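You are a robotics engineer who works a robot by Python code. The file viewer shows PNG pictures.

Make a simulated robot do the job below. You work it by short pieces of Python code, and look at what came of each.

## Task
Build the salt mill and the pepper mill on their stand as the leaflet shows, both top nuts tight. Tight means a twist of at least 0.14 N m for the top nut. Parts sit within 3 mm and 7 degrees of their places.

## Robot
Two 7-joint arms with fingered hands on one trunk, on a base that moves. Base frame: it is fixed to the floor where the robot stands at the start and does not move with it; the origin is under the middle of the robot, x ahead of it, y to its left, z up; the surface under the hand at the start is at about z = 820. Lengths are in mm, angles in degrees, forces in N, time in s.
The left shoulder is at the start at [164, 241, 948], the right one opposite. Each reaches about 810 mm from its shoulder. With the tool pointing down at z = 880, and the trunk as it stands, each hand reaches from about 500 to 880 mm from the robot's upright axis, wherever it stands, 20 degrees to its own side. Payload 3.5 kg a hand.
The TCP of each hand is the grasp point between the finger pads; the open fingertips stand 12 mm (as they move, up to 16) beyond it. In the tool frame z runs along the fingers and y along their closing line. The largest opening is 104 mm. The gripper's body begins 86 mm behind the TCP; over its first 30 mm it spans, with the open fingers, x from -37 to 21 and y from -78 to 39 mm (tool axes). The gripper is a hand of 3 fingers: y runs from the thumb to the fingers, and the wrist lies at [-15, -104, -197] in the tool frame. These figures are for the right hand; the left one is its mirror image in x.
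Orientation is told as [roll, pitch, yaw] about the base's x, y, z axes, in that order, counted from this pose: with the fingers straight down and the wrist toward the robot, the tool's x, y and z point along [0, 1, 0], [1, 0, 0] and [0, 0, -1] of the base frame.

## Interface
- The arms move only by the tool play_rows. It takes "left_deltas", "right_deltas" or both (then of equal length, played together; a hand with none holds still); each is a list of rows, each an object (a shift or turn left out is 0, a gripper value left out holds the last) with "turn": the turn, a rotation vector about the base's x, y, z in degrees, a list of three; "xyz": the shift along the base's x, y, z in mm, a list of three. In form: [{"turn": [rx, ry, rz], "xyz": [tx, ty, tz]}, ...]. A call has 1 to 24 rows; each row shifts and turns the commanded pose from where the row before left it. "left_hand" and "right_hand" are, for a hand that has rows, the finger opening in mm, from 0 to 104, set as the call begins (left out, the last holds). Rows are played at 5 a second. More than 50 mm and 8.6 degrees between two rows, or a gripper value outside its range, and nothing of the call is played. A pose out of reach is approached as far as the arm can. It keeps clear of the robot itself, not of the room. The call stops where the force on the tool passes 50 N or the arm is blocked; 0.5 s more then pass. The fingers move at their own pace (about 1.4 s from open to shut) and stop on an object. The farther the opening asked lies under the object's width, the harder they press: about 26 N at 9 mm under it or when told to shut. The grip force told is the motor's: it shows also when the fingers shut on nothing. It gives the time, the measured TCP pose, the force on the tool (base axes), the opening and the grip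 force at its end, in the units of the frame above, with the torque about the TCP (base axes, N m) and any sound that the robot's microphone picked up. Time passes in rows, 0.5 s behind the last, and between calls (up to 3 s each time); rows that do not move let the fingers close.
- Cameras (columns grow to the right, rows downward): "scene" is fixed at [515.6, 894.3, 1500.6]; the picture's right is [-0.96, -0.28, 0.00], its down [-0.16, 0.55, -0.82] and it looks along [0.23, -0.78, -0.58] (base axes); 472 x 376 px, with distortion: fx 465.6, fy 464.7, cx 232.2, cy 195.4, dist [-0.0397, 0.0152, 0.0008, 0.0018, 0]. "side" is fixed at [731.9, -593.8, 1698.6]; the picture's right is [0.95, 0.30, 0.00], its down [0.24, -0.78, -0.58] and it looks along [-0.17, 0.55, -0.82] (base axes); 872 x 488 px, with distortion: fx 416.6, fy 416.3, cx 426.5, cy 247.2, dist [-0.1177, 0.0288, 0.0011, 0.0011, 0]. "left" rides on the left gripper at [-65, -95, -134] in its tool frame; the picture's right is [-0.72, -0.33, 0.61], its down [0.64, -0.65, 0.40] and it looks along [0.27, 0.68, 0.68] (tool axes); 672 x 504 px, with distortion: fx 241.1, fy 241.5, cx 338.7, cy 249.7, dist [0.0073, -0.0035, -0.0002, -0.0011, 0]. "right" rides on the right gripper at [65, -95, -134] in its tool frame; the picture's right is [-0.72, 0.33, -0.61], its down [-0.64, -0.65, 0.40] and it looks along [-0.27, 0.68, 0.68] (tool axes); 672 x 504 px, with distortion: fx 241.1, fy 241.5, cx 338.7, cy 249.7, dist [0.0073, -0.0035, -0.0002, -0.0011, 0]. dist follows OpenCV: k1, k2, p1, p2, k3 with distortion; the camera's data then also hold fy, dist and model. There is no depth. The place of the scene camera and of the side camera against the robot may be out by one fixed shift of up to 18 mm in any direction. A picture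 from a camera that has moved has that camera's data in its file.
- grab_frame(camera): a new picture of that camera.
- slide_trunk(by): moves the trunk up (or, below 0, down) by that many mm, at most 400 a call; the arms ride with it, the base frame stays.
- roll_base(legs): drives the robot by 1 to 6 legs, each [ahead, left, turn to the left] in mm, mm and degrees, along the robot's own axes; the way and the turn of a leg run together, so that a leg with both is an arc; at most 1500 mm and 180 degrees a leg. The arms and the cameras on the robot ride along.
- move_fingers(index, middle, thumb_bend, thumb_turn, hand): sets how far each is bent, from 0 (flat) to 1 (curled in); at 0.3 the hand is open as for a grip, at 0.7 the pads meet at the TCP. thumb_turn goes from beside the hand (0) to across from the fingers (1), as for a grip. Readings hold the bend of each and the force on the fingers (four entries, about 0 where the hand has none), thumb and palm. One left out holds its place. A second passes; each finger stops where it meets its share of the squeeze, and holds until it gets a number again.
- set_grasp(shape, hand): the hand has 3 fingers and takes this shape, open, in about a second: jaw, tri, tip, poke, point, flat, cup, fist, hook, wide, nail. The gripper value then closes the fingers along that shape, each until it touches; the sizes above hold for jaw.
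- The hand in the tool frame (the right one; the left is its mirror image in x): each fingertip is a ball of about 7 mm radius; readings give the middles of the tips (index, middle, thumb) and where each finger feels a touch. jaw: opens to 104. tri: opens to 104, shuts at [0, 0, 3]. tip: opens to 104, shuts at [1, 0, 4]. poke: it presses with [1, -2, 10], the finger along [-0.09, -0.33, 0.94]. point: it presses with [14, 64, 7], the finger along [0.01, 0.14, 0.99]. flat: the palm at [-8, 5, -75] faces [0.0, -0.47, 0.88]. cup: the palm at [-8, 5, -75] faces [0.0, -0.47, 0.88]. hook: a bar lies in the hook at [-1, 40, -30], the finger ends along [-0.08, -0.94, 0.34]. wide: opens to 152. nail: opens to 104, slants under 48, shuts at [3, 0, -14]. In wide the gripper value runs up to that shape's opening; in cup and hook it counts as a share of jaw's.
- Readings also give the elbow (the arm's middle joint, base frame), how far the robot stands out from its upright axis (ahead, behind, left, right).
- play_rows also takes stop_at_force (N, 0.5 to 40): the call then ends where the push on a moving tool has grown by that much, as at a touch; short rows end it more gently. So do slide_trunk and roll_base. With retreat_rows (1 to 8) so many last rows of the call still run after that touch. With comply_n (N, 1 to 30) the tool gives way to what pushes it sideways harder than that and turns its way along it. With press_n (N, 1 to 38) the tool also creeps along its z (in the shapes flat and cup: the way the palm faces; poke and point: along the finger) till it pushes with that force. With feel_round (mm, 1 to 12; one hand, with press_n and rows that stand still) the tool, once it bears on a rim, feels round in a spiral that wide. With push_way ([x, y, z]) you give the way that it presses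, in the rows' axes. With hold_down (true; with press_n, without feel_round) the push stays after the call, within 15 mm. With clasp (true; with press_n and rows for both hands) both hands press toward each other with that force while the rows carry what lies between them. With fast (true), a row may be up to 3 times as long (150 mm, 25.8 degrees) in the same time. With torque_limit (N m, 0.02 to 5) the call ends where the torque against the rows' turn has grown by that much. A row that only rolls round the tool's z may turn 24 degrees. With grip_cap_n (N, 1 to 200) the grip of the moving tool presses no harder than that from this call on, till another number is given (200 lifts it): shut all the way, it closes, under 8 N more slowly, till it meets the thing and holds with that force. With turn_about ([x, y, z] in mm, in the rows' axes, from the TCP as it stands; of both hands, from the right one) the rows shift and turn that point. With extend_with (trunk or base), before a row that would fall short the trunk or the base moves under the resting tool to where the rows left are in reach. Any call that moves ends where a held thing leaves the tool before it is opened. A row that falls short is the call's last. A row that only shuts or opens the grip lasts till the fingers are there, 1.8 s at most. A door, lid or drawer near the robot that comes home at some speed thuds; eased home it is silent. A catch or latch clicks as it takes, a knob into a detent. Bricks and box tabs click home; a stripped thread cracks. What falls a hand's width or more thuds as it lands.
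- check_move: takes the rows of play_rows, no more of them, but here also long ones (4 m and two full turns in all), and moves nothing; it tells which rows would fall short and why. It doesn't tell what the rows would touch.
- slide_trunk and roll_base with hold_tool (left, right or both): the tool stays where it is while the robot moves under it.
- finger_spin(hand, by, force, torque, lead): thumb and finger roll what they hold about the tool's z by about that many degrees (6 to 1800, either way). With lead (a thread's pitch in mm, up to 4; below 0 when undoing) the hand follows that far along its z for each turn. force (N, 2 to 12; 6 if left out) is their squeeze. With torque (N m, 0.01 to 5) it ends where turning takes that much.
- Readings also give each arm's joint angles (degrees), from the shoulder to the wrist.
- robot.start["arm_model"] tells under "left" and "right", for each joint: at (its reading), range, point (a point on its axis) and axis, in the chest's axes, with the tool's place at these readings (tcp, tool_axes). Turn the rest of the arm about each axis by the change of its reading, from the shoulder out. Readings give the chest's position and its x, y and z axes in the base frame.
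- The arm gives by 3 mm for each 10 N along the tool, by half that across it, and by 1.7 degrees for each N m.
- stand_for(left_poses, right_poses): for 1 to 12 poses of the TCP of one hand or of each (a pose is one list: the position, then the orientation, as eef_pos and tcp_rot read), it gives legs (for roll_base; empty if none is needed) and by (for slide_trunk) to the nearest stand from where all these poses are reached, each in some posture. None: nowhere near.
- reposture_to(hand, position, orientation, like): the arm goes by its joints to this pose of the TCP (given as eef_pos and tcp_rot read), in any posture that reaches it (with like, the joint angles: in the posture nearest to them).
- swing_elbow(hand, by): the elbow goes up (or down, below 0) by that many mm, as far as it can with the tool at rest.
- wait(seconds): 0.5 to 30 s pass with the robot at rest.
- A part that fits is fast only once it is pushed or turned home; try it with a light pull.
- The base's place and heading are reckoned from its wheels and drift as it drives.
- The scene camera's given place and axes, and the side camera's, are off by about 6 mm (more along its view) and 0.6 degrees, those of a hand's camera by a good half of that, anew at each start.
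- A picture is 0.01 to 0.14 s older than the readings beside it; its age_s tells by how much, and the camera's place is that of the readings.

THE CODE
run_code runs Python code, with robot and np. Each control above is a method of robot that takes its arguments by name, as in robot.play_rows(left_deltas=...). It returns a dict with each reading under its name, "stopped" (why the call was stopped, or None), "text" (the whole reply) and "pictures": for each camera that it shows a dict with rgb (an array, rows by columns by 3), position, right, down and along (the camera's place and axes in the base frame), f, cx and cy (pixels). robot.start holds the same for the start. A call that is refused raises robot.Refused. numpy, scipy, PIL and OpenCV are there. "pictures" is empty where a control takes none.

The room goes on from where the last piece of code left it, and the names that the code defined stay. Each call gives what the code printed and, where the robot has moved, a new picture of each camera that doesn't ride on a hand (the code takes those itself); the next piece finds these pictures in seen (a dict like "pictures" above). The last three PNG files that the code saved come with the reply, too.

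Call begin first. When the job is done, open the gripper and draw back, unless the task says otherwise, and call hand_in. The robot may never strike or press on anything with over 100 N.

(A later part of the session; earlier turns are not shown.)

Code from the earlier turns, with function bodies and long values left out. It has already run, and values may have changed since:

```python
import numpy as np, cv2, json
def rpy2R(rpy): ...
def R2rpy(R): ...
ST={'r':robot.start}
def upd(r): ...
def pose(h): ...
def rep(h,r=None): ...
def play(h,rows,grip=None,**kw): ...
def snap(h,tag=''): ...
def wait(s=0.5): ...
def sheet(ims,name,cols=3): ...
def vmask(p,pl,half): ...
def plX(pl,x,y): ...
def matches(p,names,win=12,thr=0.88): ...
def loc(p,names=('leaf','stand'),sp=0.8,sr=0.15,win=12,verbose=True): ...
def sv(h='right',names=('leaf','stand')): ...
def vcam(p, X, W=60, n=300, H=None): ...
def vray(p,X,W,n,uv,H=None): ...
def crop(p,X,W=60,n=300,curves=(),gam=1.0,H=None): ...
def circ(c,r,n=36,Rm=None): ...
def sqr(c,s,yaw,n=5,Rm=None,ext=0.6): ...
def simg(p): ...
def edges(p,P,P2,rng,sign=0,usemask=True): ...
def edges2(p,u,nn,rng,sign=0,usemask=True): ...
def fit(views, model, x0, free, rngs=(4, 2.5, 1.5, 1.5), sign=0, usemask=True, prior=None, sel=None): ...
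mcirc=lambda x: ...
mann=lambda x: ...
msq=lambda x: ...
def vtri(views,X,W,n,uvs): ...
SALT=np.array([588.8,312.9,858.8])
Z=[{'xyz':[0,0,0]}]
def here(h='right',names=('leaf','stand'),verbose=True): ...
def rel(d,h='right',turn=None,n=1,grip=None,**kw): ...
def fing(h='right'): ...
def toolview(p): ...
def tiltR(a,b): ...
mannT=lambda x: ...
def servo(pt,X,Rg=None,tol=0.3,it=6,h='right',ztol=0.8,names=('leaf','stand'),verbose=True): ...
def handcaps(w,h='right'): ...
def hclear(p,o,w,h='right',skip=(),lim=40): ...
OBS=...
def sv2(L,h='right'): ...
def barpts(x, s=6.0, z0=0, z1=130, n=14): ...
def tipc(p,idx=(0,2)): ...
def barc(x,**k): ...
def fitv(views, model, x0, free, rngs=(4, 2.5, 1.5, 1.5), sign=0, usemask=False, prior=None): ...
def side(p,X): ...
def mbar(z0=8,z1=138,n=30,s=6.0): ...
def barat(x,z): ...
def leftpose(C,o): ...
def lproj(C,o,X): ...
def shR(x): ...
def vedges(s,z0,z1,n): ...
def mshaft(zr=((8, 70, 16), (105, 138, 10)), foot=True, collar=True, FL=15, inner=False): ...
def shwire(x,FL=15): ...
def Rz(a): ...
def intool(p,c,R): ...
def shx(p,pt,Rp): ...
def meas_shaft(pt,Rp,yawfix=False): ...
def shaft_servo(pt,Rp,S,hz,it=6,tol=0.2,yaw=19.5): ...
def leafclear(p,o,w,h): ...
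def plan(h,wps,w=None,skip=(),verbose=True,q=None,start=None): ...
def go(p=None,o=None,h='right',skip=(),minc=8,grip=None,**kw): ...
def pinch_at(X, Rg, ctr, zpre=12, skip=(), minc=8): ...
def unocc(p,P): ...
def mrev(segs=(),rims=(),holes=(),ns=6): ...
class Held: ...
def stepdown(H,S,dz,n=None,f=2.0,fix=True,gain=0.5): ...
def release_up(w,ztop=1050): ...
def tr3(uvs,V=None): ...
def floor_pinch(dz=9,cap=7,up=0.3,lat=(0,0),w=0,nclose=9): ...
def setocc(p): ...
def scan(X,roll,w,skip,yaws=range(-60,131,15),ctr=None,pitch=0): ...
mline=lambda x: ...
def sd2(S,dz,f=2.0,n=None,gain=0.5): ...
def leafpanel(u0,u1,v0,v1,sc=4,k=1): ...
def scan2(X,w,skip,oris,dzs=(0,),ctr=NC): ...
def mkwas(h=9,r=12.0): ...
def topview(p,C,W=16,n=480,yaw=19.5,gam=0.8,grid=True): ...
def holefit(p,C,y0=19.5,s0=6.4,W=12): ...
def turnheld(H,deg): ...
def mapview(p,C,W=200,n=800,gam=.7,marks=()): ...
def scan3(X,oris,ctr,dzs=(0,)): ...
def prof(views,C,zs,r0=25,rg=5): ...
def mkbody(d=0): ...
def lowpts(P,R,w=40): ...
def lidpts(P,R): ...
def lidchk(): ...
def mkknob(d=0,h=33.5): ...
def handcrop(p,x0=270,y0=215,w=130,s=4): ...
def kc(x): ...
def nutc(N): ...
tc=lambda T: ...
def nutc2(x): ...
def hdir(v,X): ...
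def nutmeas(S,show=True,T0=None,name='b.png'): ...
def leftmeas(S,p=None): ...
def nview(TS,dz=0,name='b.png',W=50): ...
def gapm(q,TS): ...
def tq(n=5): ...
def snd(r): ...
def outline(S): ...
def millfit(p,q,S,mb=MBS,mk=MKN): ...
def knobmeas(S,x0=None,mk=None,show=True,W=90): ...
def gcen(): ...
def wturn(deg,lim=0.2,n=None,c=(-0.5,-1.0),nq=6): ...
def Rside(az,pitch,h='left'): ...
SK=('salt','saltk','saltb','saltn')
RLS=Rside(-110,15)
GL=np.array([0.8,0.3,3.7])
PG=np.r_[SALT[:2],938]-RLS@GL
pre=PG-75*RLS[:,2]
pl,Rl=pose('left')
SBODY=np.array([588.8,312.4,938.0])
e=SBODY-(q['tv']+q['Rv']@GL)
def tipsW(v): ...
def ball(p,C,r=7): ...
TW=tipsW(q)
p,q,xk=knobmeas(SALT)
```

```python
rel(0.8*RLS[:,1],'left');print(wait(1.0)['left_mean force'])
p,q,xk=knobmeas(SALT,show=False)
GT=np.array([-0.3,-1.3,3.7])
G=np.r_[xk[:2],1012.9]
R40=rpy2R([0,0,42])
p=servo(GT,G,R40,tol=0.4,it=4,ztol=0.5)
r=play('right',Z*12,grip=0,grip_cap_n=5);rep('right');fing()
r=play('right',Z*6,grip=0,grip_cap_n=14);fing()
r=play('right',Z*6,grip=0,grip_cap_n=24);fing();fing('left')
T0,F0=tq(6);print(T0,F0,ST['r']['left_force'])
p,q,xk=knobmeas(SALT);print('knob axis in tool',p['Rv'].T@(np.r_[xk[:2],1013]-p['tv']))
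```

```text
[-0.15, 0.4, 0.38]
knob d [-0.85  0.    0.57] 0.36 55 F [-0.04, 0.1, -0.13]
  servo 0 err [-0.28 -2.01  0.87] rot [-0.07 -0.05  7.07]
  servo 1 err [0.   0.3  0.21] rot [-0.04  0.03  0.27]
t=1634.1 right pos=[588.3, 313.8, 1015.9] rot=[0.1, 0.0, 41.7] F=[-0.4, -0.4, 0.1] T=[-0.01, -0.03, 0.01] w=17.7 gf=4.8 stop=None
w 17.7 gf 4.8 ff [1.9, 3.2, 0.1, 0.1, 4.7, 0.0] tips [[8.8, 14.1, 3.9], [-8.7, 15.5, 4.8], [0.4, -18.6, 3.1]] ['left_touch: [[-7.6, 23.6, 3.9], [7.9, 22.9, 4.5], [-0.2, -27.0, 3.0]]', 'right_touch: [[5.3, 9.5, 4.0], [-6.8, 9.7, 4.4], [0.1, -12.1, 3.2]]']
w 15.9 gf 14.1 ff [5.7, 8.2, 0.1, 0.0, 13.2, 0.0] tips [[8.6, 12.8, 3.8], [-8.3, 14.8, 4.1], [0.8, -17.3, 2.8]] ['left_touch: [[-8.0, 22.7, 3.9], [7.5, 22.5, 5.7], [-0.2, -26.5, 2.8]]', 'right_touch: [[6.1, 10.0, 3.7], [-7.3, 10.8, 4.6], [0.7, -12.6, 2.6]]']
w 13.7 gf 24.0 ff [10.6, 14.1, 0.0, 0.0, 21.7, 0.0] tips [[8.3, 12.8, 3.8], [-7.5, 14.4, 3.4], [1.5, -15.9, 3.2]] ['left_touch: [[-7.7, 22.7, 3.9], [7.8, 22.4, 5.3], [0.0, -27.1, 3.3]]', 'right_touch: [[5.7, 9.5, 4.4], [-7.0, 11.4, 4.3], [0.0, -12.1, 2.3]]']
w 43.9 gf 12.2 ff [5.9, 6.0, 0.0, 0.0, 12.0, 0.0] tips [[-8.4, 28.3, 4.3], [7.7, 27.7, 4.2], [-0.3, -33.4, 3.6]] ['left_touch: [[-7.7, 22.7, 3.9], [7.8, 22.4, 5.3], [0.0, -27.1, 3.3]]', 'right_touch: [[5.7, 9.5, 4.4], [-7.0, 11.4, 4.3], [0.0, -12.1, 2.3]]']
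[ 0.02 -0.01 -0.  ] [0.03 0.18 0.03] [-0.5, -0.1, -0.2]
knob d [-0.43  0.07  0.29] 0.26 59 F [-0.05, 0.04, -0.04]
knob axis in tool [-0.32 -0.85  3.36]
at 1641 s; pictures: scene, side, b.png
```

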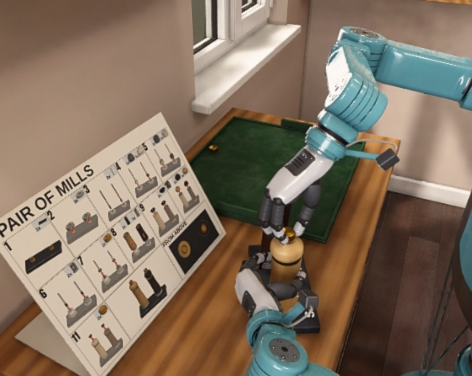

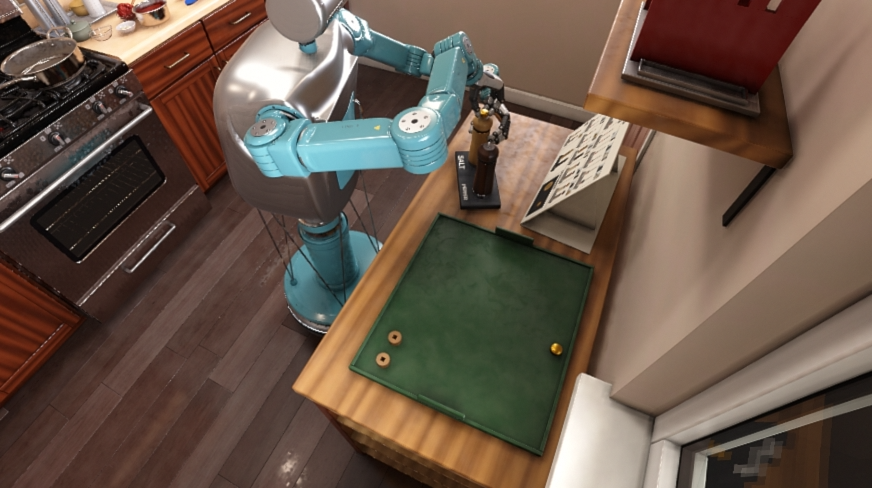

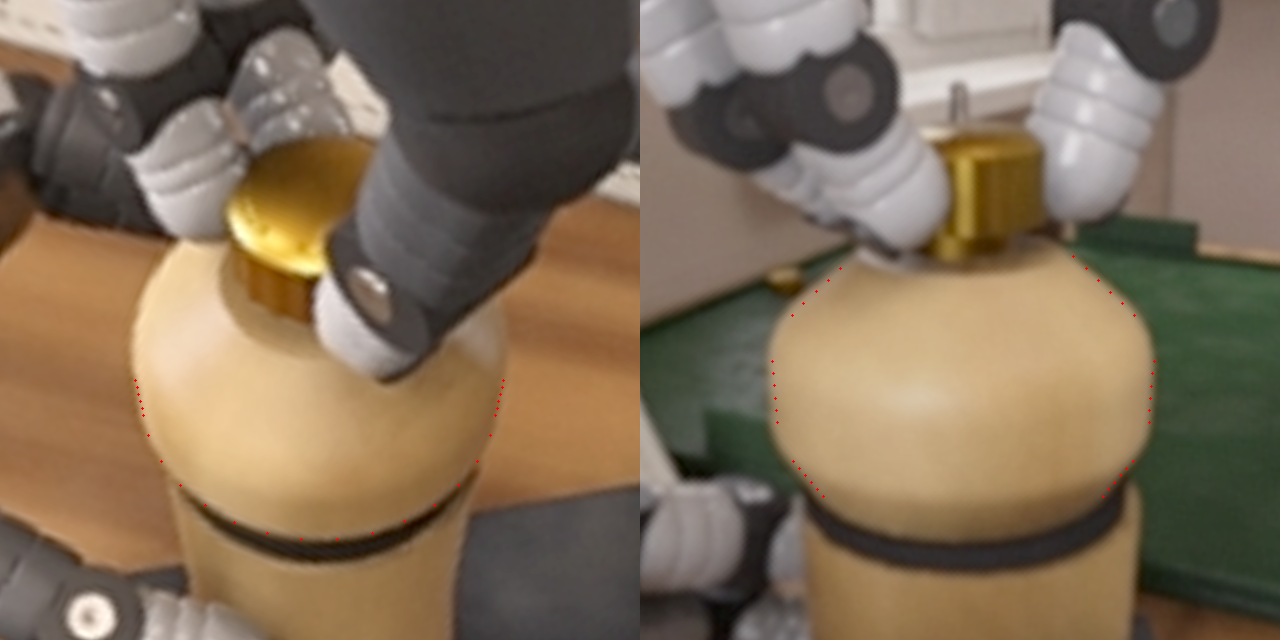

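```python
def wstep(deg,lim=0.15,c=(-0.5,-1.0),nq=8,dz=0.0):
    R=pose('right')[1];v=R@np.array([c[0],c[1],0]);n=int(max(1,abs(deg)//1.5))
    r=play('right',[{'turn':[0,0,deg/n],'xyz':[0,0,dz/n]}]*n,turn_about=v.tolist(),torque_limit=lim);s=r['stopped'];so=snd(r)
    T=[];F=[];TL=[];FL=[];TC_=[]
    for k in range(nq):
        r=wait(0.5);T.append(r['right_ft_torque']);F.append(r['right_force']);TL.append(r['left_ft_torque']);FL.append(r['left_force']);so+=snd(r)
        t=r.get('right_touch')
        if t and all(a is not None for a in t):TC_.append(t)
    T=np.mean(T,0);F=np.mean(F,0)
    print('yaw',r['right_tcp_rot'][2],'z',r['right_eef_pos'][2],'Tz %.3f'%T[2],'F',np.round(F,1),'| L Tz %.3f'%np.mean(TL,0)[2],np.round(np.mean(FL,0),1),'| ff',[r['right_finger forces'][i] for i in (0,1,4)],'touch',np.round(np.mean(TC_,0)[:,:2],1).tolist() if TC_ else r.get('right_touch'),s,so)
    return T[2],F,s
def vw():
    q=loc(snap('left'),verbose=False);p=loc(snap('right'),verbose=False);return [crop(v,S_+[0,0,150],60,400,gam=.7) for v in (p,q)]
S_=SALT
ims=vw();tz=0;F=np.zeros(3)
for k in range(4):
    tz,F,s=wstep(-4.5,dz=-0.3 if F[2]<0.5 else 0);ims+=vw()
    if s or tz>0.17 or ST['r']['right_finger forces'][0]<1.5:break
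sheet(ims[0::2]+ims[1::2],'a.png',len(ims)//2)
```

```text
yaw 37.6 z 1015.7 Tz 0.025 F [-1.5  0.3 -0.1] | L Tz -0.000 [ 1.8 -0.3 -0.1] | ff [8.1, 12.9, 21.8] touch [[6.1, 9.2], [-9.2, 10.9], [-1.0, -11.1]] None []
yaw 33.2 z 1016.6 Tz 0.075 F [-2.   0.6  0. ] | L Tz 0.005 [ 1.8 -0.2  0.1] | ff [11.3, 15.3, 23.6] touch [[5.2, 9.1], [-8.8, 11.0], [-1.5, -11.0]] None []
yaw 28.6 z 1016.5 Tz 0.015 F [-0.9  1.6 -0.1] | L Tz 0.009 [ 1.6 -1.8  0.2] | ff [5.4, 13.8, 16.3] touch [[4.3, 8.0], [-8.1, 10.9], [-0.5, -11.0]] None []
yaw 24.2 z 1014.8 Tz 0.062 F [-1.8  1.9  2.3] | L Tz 0.011 [ 1.7 -1.3  0.1] | ff [5.6, 16.6, 21.9] touch [[4.7, 7.1], [-8.2, 12.1], [-0.9, -10.8]] None []
at 1662 s; pictures: scene, side, a.png
```

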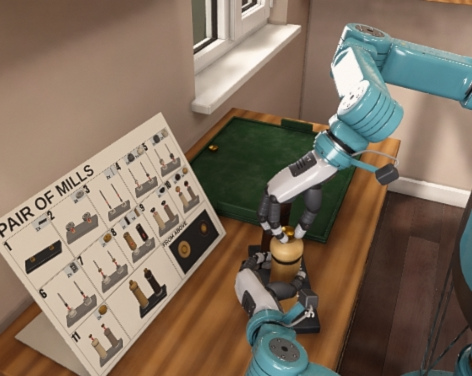

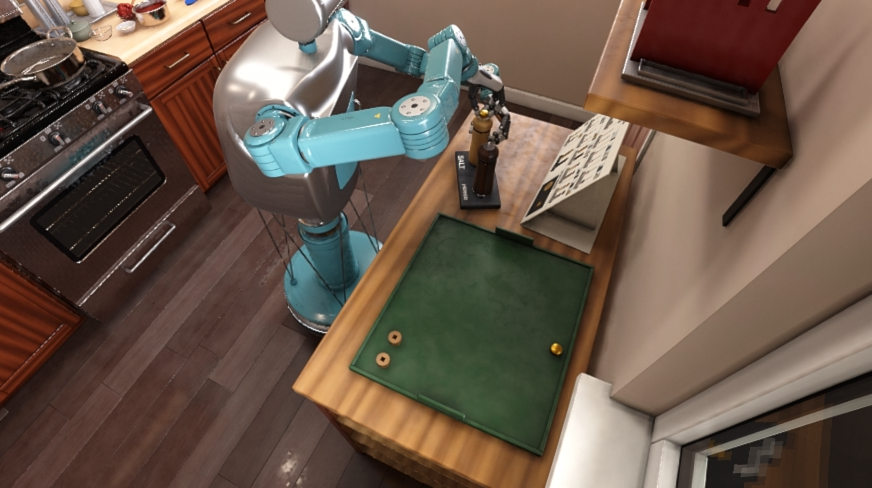

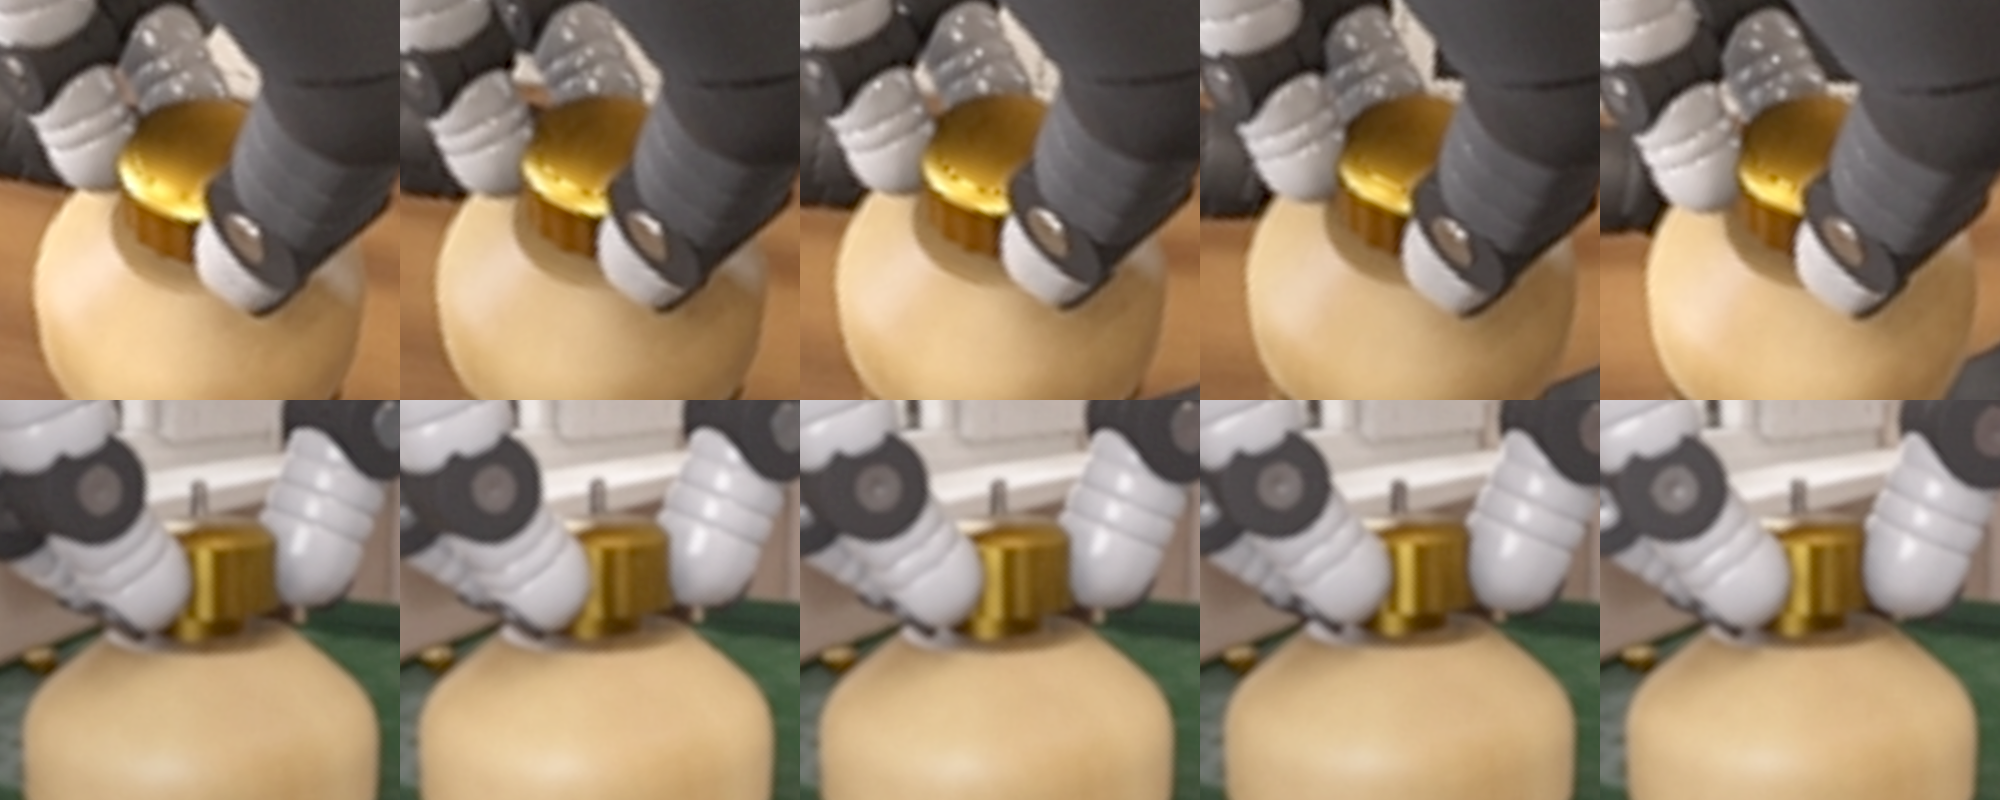

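```python
def both():
    return loc(snap('right'),verbose=False),loc(snap('left'),verbose=False)
def series(n=6):
    out=[]
    for k in range(n):
        r=wait(0.5);out.append((r['right_ft_torque'][2],r['right_gripper_force']))
    return out
fing();print(series())
V=[both()]
for k in range(3):
    R=pose('right')[1];v=R@np.array([-1.5,-0.5,0])
    r=play('right',[{'turn':[0,0,-1.5],'xyz':[-0.1,0.1,0]}]*3,turn_about=v.tolist(),torque_limit=0.15);print(r['stopped'],r['right_tcp_rot'],r['right_ft_torque'],r['right_force'],snd(r));fing();print(series(4));V.append(both())
    if r['stopped'] or ST['r']['right_finger forces'][0]<1.5:break
X=np.r_[SALT[:2],1013]
sheet([crop(v[0],X,34,480,gam=.7) for v in V]+[crop(v[1],X,34,480,gam=.7) for v in V],'a.png',len(V))
```

```text
w 13.1 gf 24.5 ff [5.6, 16.6, 0.0, 0.0, 21.9, 0.0] tips [[8.3, 10.6, 2.1], [-9.1, 15.0, 4.4], [0.3, -15.9, 2.9]] ['left_touch: [[-8.4, 24.3, 4.1], [8.6, 23.4, 4.8], [-0.4, -26.3, 2.6]]', 'right_touch: [[4.8, 7.0, 3.0], [-9.5, 11.9, 3.5], [-0.5, -10.5, 3.4]]']
[(0.12, 24.3), (0.09, 24.0), (0.12, 24.6), (0.1, 23.8), (0.19, 24.1), (0.16, 24.2)]
None [0.3, 0.0, 20.0] [-0.01, -0.04, 0.15] [-1.3, 1.8, 0.3] []
w 12.8 gf 23.8 ff [5.1, 17.2, 0.0, 0.0, 21.8, 0.1] tips [[9.4, 9.6, 2.8], [-9.2, 15.0, 4.4], [0.1, -14.9, 3.4]] ['left_touch: [[-8.0, 22.8, 3.7], [9.6, 23.8, 4.7], [-0.2, -27.1, 3.1]]', 'right_touch: [[5.0, 7.6, 2.9], [-8.9, 11.3, 4.0], [-1.0, -11.1, 2.9]]']
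[(0.15, 24.0), (0.14, 24.2), (0.2, 24.1), (0.19, 24.3)]
None [0.4, 0.0, 15.0] [0.01, -0.02, -0.01] [-0.9, -0.4, 2.7] []
w 12.1 gf 24.3 ff [11.6, 21.8, 0.0, 0.0, 24.8, 0.1] tips [[10.2, 11.6, 4.0], [-8.5, 14.7, 5.0], [1.8, -15.7, 2.7]] ['left_touch: [[-8.2, 23.2, 4.3], [9.2, 24.3, 4.7], [0.4, -26.9, 4.4]]', 'right_touch: [[8.2, 8.9, 3.0], [-5.6, 11.9, 3.7], [0.6, -10.2, 3.0]]']
[(0.02, 24.4), (0.01, 24.4), (-0.05, 23.9), (-0.03, 24.7)]
None [0.4, -0.1, 10.7] [-0.03, -0.01, 0.05] [0.4, -1.1, 2.9] []
w 12.1 gf 24.1 ff [11.6, 22.1, 0.1, 0.0, 24.0, 0.0] tips [[8.9, 12.1, 4.4], [-7.7, 15.4, 4.0], [0.8, -14.4, 3.2]] ['left_touch: [[-7.9, 23.0, 4.5], [9.6, 23.3, 5.2], [0.1, -28.3, 3.0]]', 'right_touch: [[5.8, 9.7, 3.6], [-5.7, 11.9, 3.3], [0.0, -10.6, 2.7]]']
[(0.07, 23.7), (0.05, 24.0), (0.08, 24.1), (0.02, 24.1)]
at 1674 s; pictures: scene, side, a.png
```

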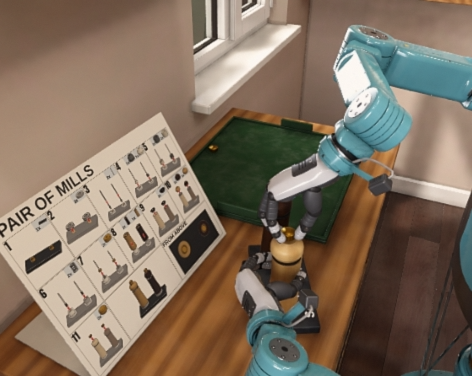

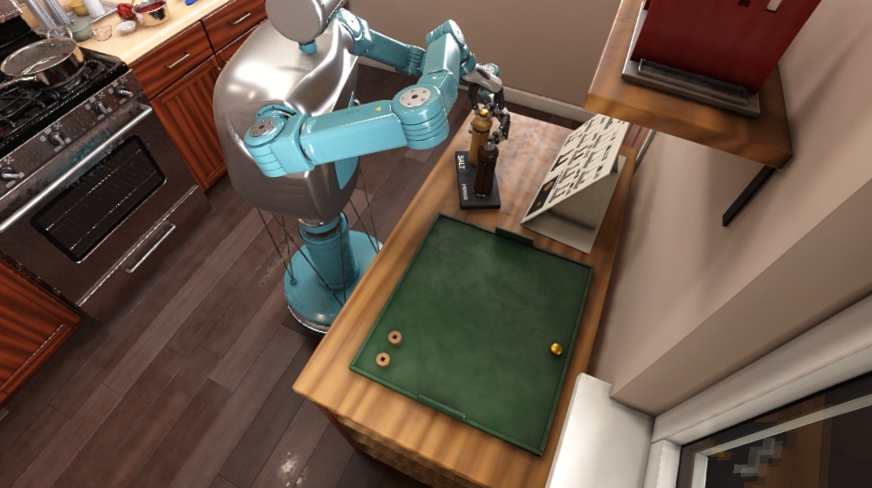

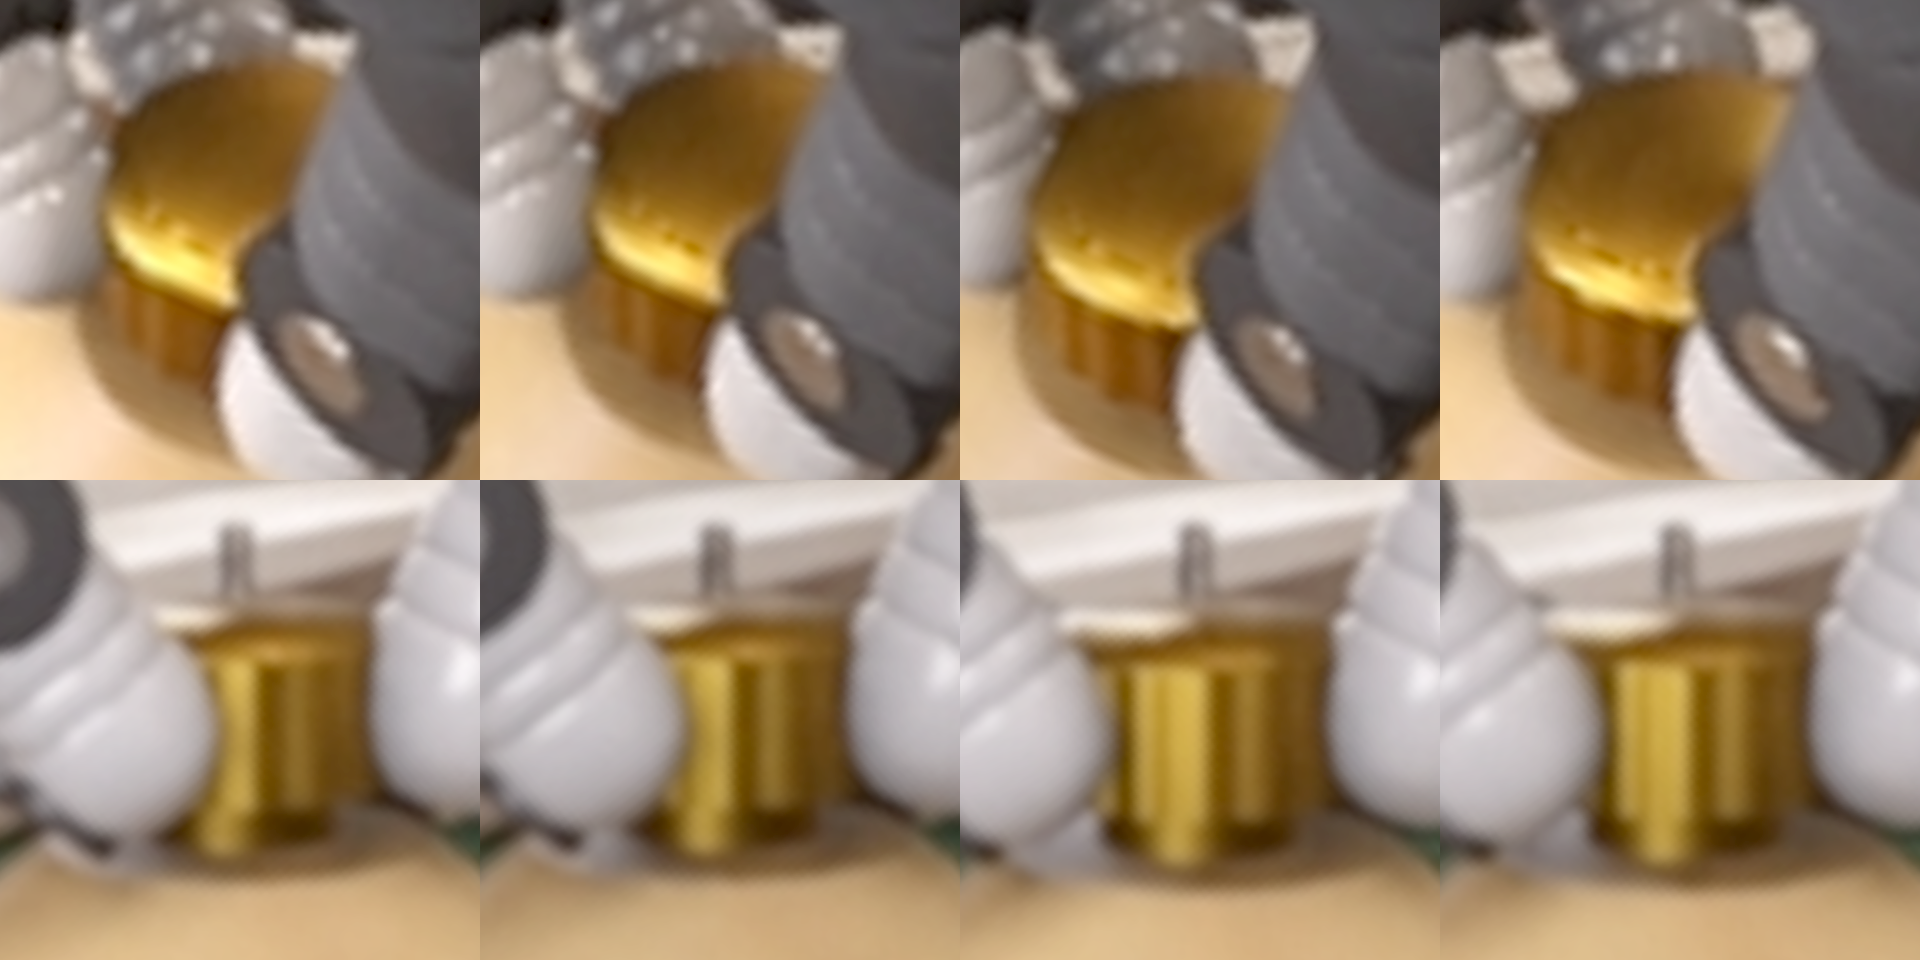

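```python
c=robot.check_move(right_deltas=[{'turn':[0,0,-10]}]*3);print(c['text'][:400])
r=play('right',Z*5,grip=0,grip_cap_n=200);fing();print(series(4))
LOG=[]
for k in range(6):
    tz,F,s=wstep(-3,c=(-0.5,0.3),nq=6);LOG.append(tz)
    if s or tz>0.215 or ST['r']['right_finger forces'][0]<1.5:break
V=[both()]
sheet([crop(v,X,60,480,gam=.7) for v in V[0]],'a.png',2)
```

```text
every row is in reach
right fingertips at the last pose, as now bent (base frame): [[602.0, 321.0, 1011.0], [599.0, 302.0, 1012.0], [574.0, 321.0, 1012.0]]
w 13.3 gf 25.8 ff [11.0, 18.1, 0.1, 0.0, 24.9, 0.0] tips [[9.5, 11.8, 3.2], [-10.3, 14.7, 2.9], [0.8, -14.4, 3.2]] ['left_touch: [[-7.2, 22.4, 4.0], [9.3, 23.3, 5.1], [0.3, -27.9, 2.1]]', 'right_touch: [[6.7, 9.3, 3.9], [-8.0, 10.7, 2.5], [-0.9, -10.8, 2.5]]']
[(0.04, 25.9), (0.05, 26.0), (0.07, 25.9), (0.08, 25.9)]
yaw 7.4 z 1015.4 Tz 0.100 F [1.  0.8 0.2] | L Tz 0.003 [-0.7 -0.8 -0. ] | ff [0.0, 4.1, 0.0] touch [[4.9, 9.2], [-9.0, 11.7], [-0.9, -10.9]] None []
at 1681 s; pictures: scene, side, a.png
```

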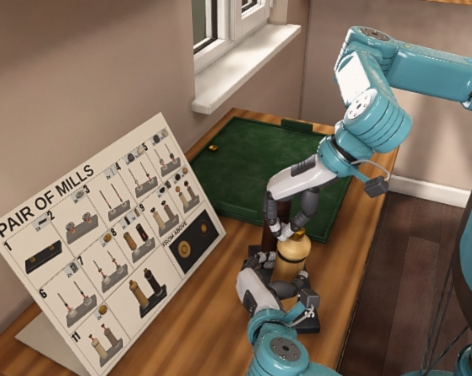

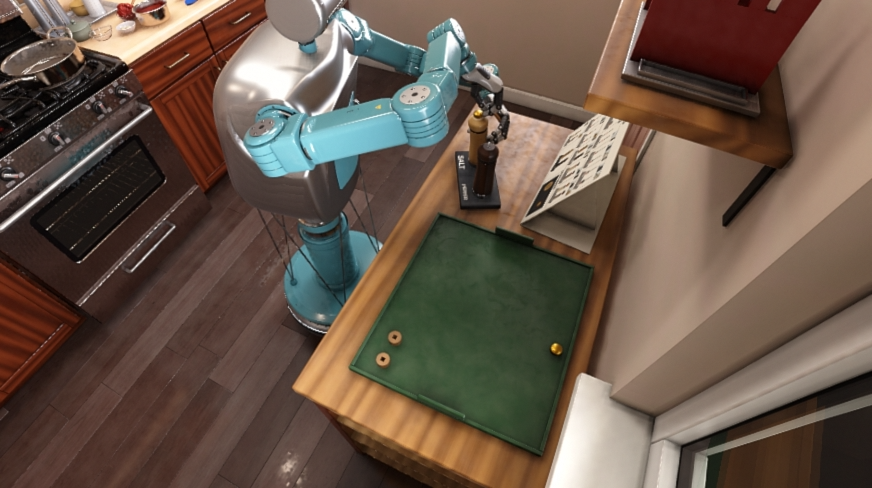

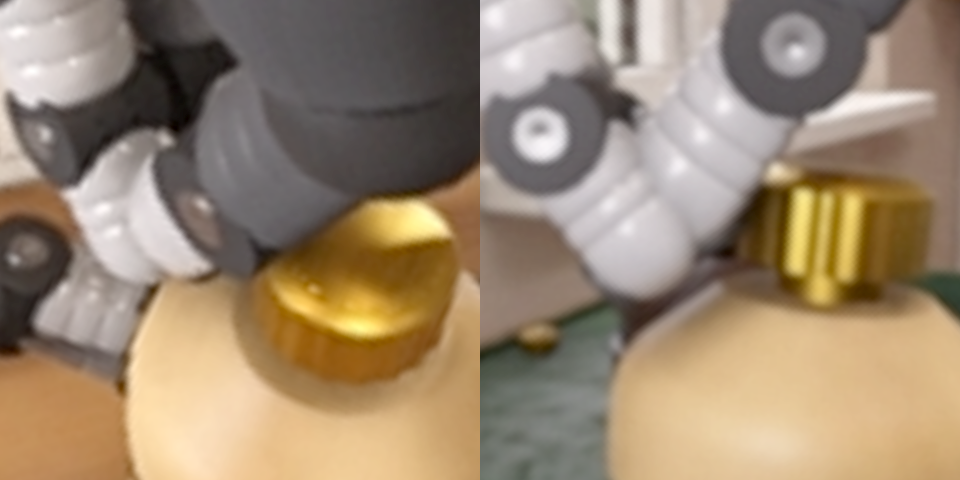

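```python
r=wait(1.5);rep('right');rep('left');fing();fing('left');print(r['right_mean force'],r['left_mean force'],snd(r))
p=loc(snap('right'),names=('leaf',));q=loc(snap('left'),names=('leaf',))
sheet([crop(v,SALT+[0,0,80],240,900,outline(SALT),gam=.8) for v in (p,q)],'a.png',2)
sheet([crop(v,SALT+[0,0,160],90,700,gam=.8) for v in (p,q)],'b.png',2)
sc=seen['scene']['rgb'];sd=seen['side']['rgb']
sheet([cv2.resize(sc[170:350,220:350],None,fx=5,fy=5,interpolation=cv2.INTER_CUBIC),cv2.resize(sd[80:220,430:530],None,fx=6.4,fy=6.4,interpolation=cv2.INTER_CUBIC)],'c.png',2)
```

```text
t=1682.6 right pos=[590.0, 316.0, 1014.8] rot=[0.3, 0.2, 7.4] F=[6.1, 2.0, 1.6] T=[-0.02, 0.05, 0.07] w=0.1 gf=25.7 stop=None
t=1682.6 left pos=[588.9, 315.8, 939.5] rot=[-74.9, -0.2, -20.1] F=[-4.7, -2.0, 2.3] T=[0.0, -0.06, 0.01] w=43.1 gf=12.0 stop=None
w 0.1 gf 25.7 ff [0.0, 11.1, 0.0, 0.1, 0.0, 0.0] tips [[8.9, 3.4, 2.7], [-10.7, 1.1, 1.3], [0.4, 8.4, -2.8]] ['left_touch: [[-8.2, 21.1, 3.5], [9.1, 22.3, 4.8], [-0.6, -29.2, 3.9]]', 'right_touch: [-, [-8.8, 0.4, -0.1], -]']
w 43.1 gf 12.0 ff [4.6, 4.1, 0.1, 0.0, 12.5, 0.0] tips [[-9.2, 26.5, 4.2], [9.4, 26.2, 3.4], [0.6, -34.1, 4.1]] ['left_touch: [[-8.2, 21.1, 3.5], [9.1, 22.3, 4.8], [-0.6, -29.2, 3.9]]', 'right_touch: [-, [-8.8, 0.4, -0.1], -]']
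[4.98, 1.44, 1.5] [-5.05, -1.63, 2.19] []
loc {'leaf': (41, 0.06)} tcp [ 589.96  315.13 1015.59] rpy [0.26 0.13 7.22] d [ 0.25 -0.85  0.49]
loc {'leaf': (87, 0.11)} tcp [588.94 313.03 939.93] rpy [-74.74  -0.23 -20.19] d [-0.02 -2.44  0.61]
at 1683 s; pictures: scene, side, a.png, b.png, c.png
```

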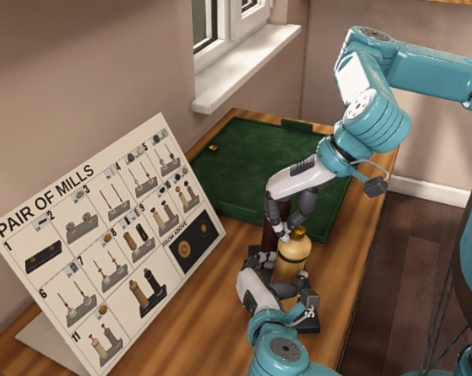

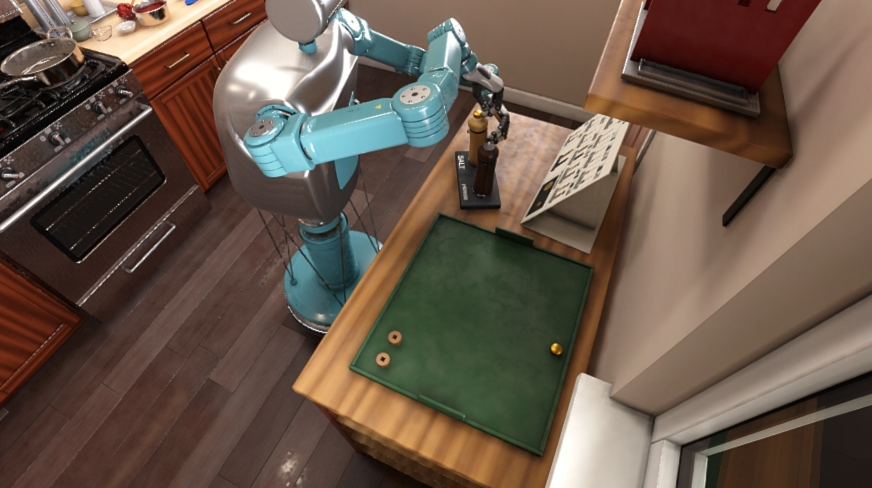

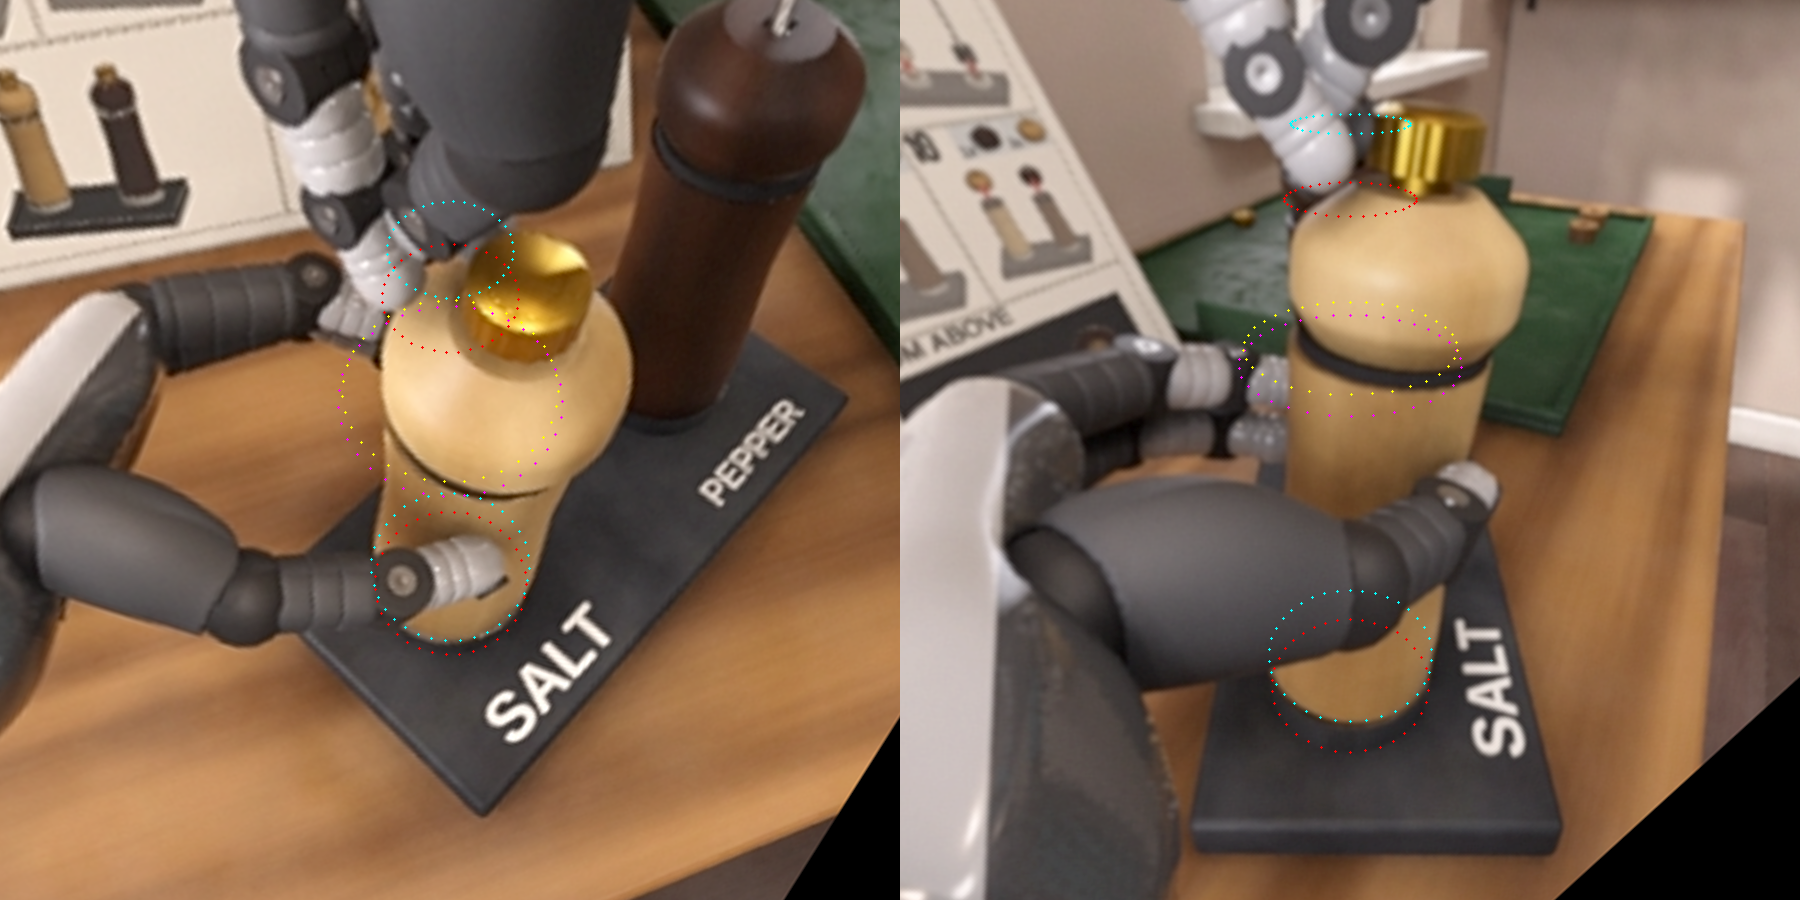

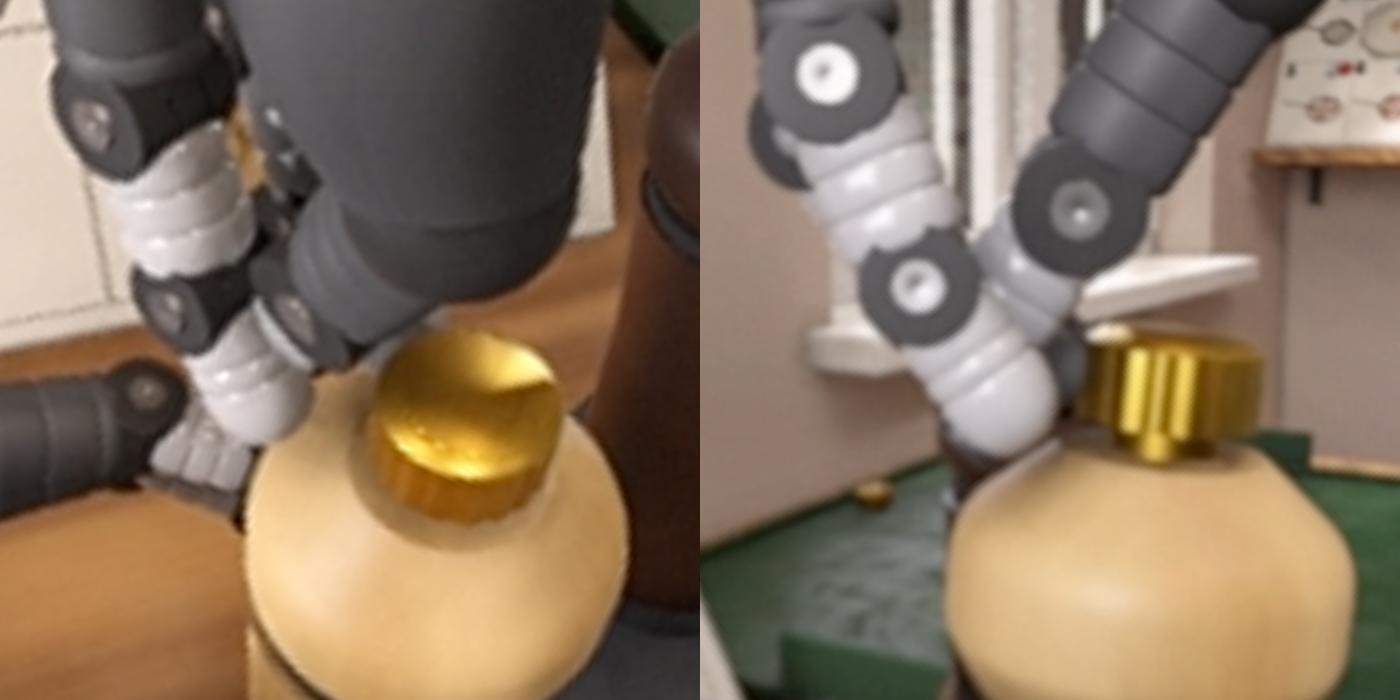

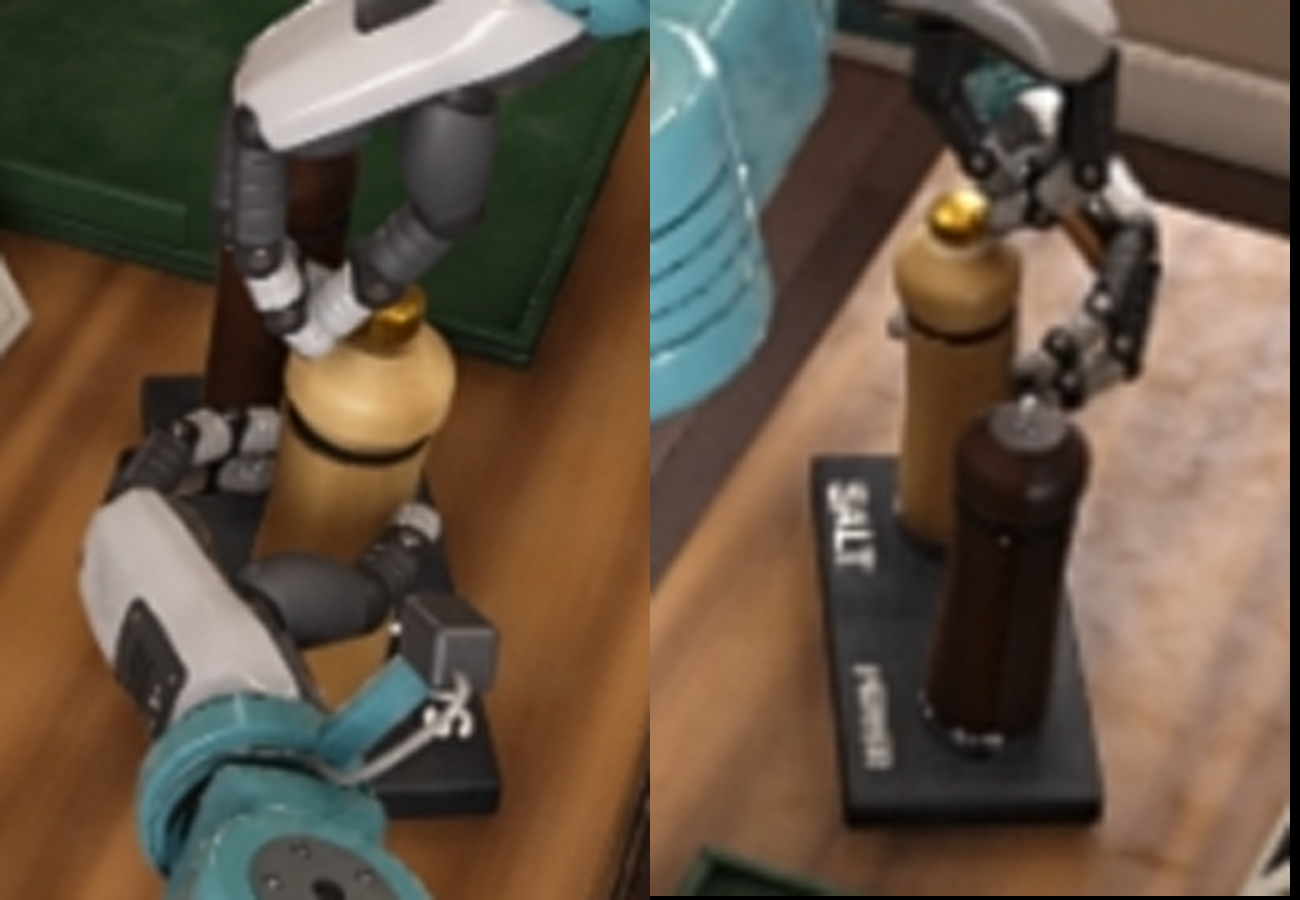

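```python
d=np.array([0.78,0.62,0.0]);ims=[]
for k in range(5):
    r=rel(d*5+[0,0,0.4],n=8);w=wait(1.0);print(r['right_eef_pos'],'R',w['right_mean force'],'L',w['left_mean force'],w['right_finger forces'],w['right_fingertips'],snd(r),snd(w))
    p,q=both();ims.append((crop(p,SALT+[0,0,80],240,400,gam=.8),crop(q,SALT+[0,0,80],240,400,gam=.8)))
sheet([i[0] for i in ims]+[i[1] for i in ims],'a.png',5)
```

```text
[590.8, 317.1, 1015.1] R [3.33, 0.95, 1.05] L [-2.46, -0.18, 0.82] [0.0, 0.1, 0.0, 0.0, 0.0, 0.1] [[9.7, -0.8, 0.5], [-9.8, -0.3, 0.3], [1.2, 9.0, -4.3]] [] []
[593.2, 320.1, 1016.1] R [2.1, 0.01, -0.32] L [-1.74, 0.4, 0.86] [0.0, 0.0, 0.0, 0.0, 0.0, 0.0] [[9.9, -1.7, 2.2], [-9.8, -1.5, 0.5], [-0.1, 9.3, -3.8]] [] []
[597.3, 322.6, 1016.9] R [0.27, -0.03, -0.02] L [-0.11, 0.42, -0.16] [0.0, 0.0, 0.0, 0.0, 0.1, 0.0] [[9.9, -1.7, 2.2], [-10.5, -3.1, -0.5], [-0.1, 9.3, -3.8]] [] []
[601.4, 325.4, 1017.5] R [0.0, -0.09, -0.02] L [0.38, 0.3, -0.05] [0.0, 0.1, 0.0, 0.0, 0.0, 0.0] [[9.9, -1.7, 2.2], [-10.5, -3.1, -0.5], [-0.1, 9.3, -3.8]] [] []
[605.3, 329.5, 1018.3] R [0.28, -0.05, -0.26] L [0.05, 0.34, 0.28] [0.1, 0.0, 0.1, 0.0, 0.0, 0.0] [[9.9, -1.7, 2.2], [-10.5, -3.1, -0.5], [-0.1, 9.3, -3.8]] [] []
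at 1696 s; pictures: scene, side, a.png
```

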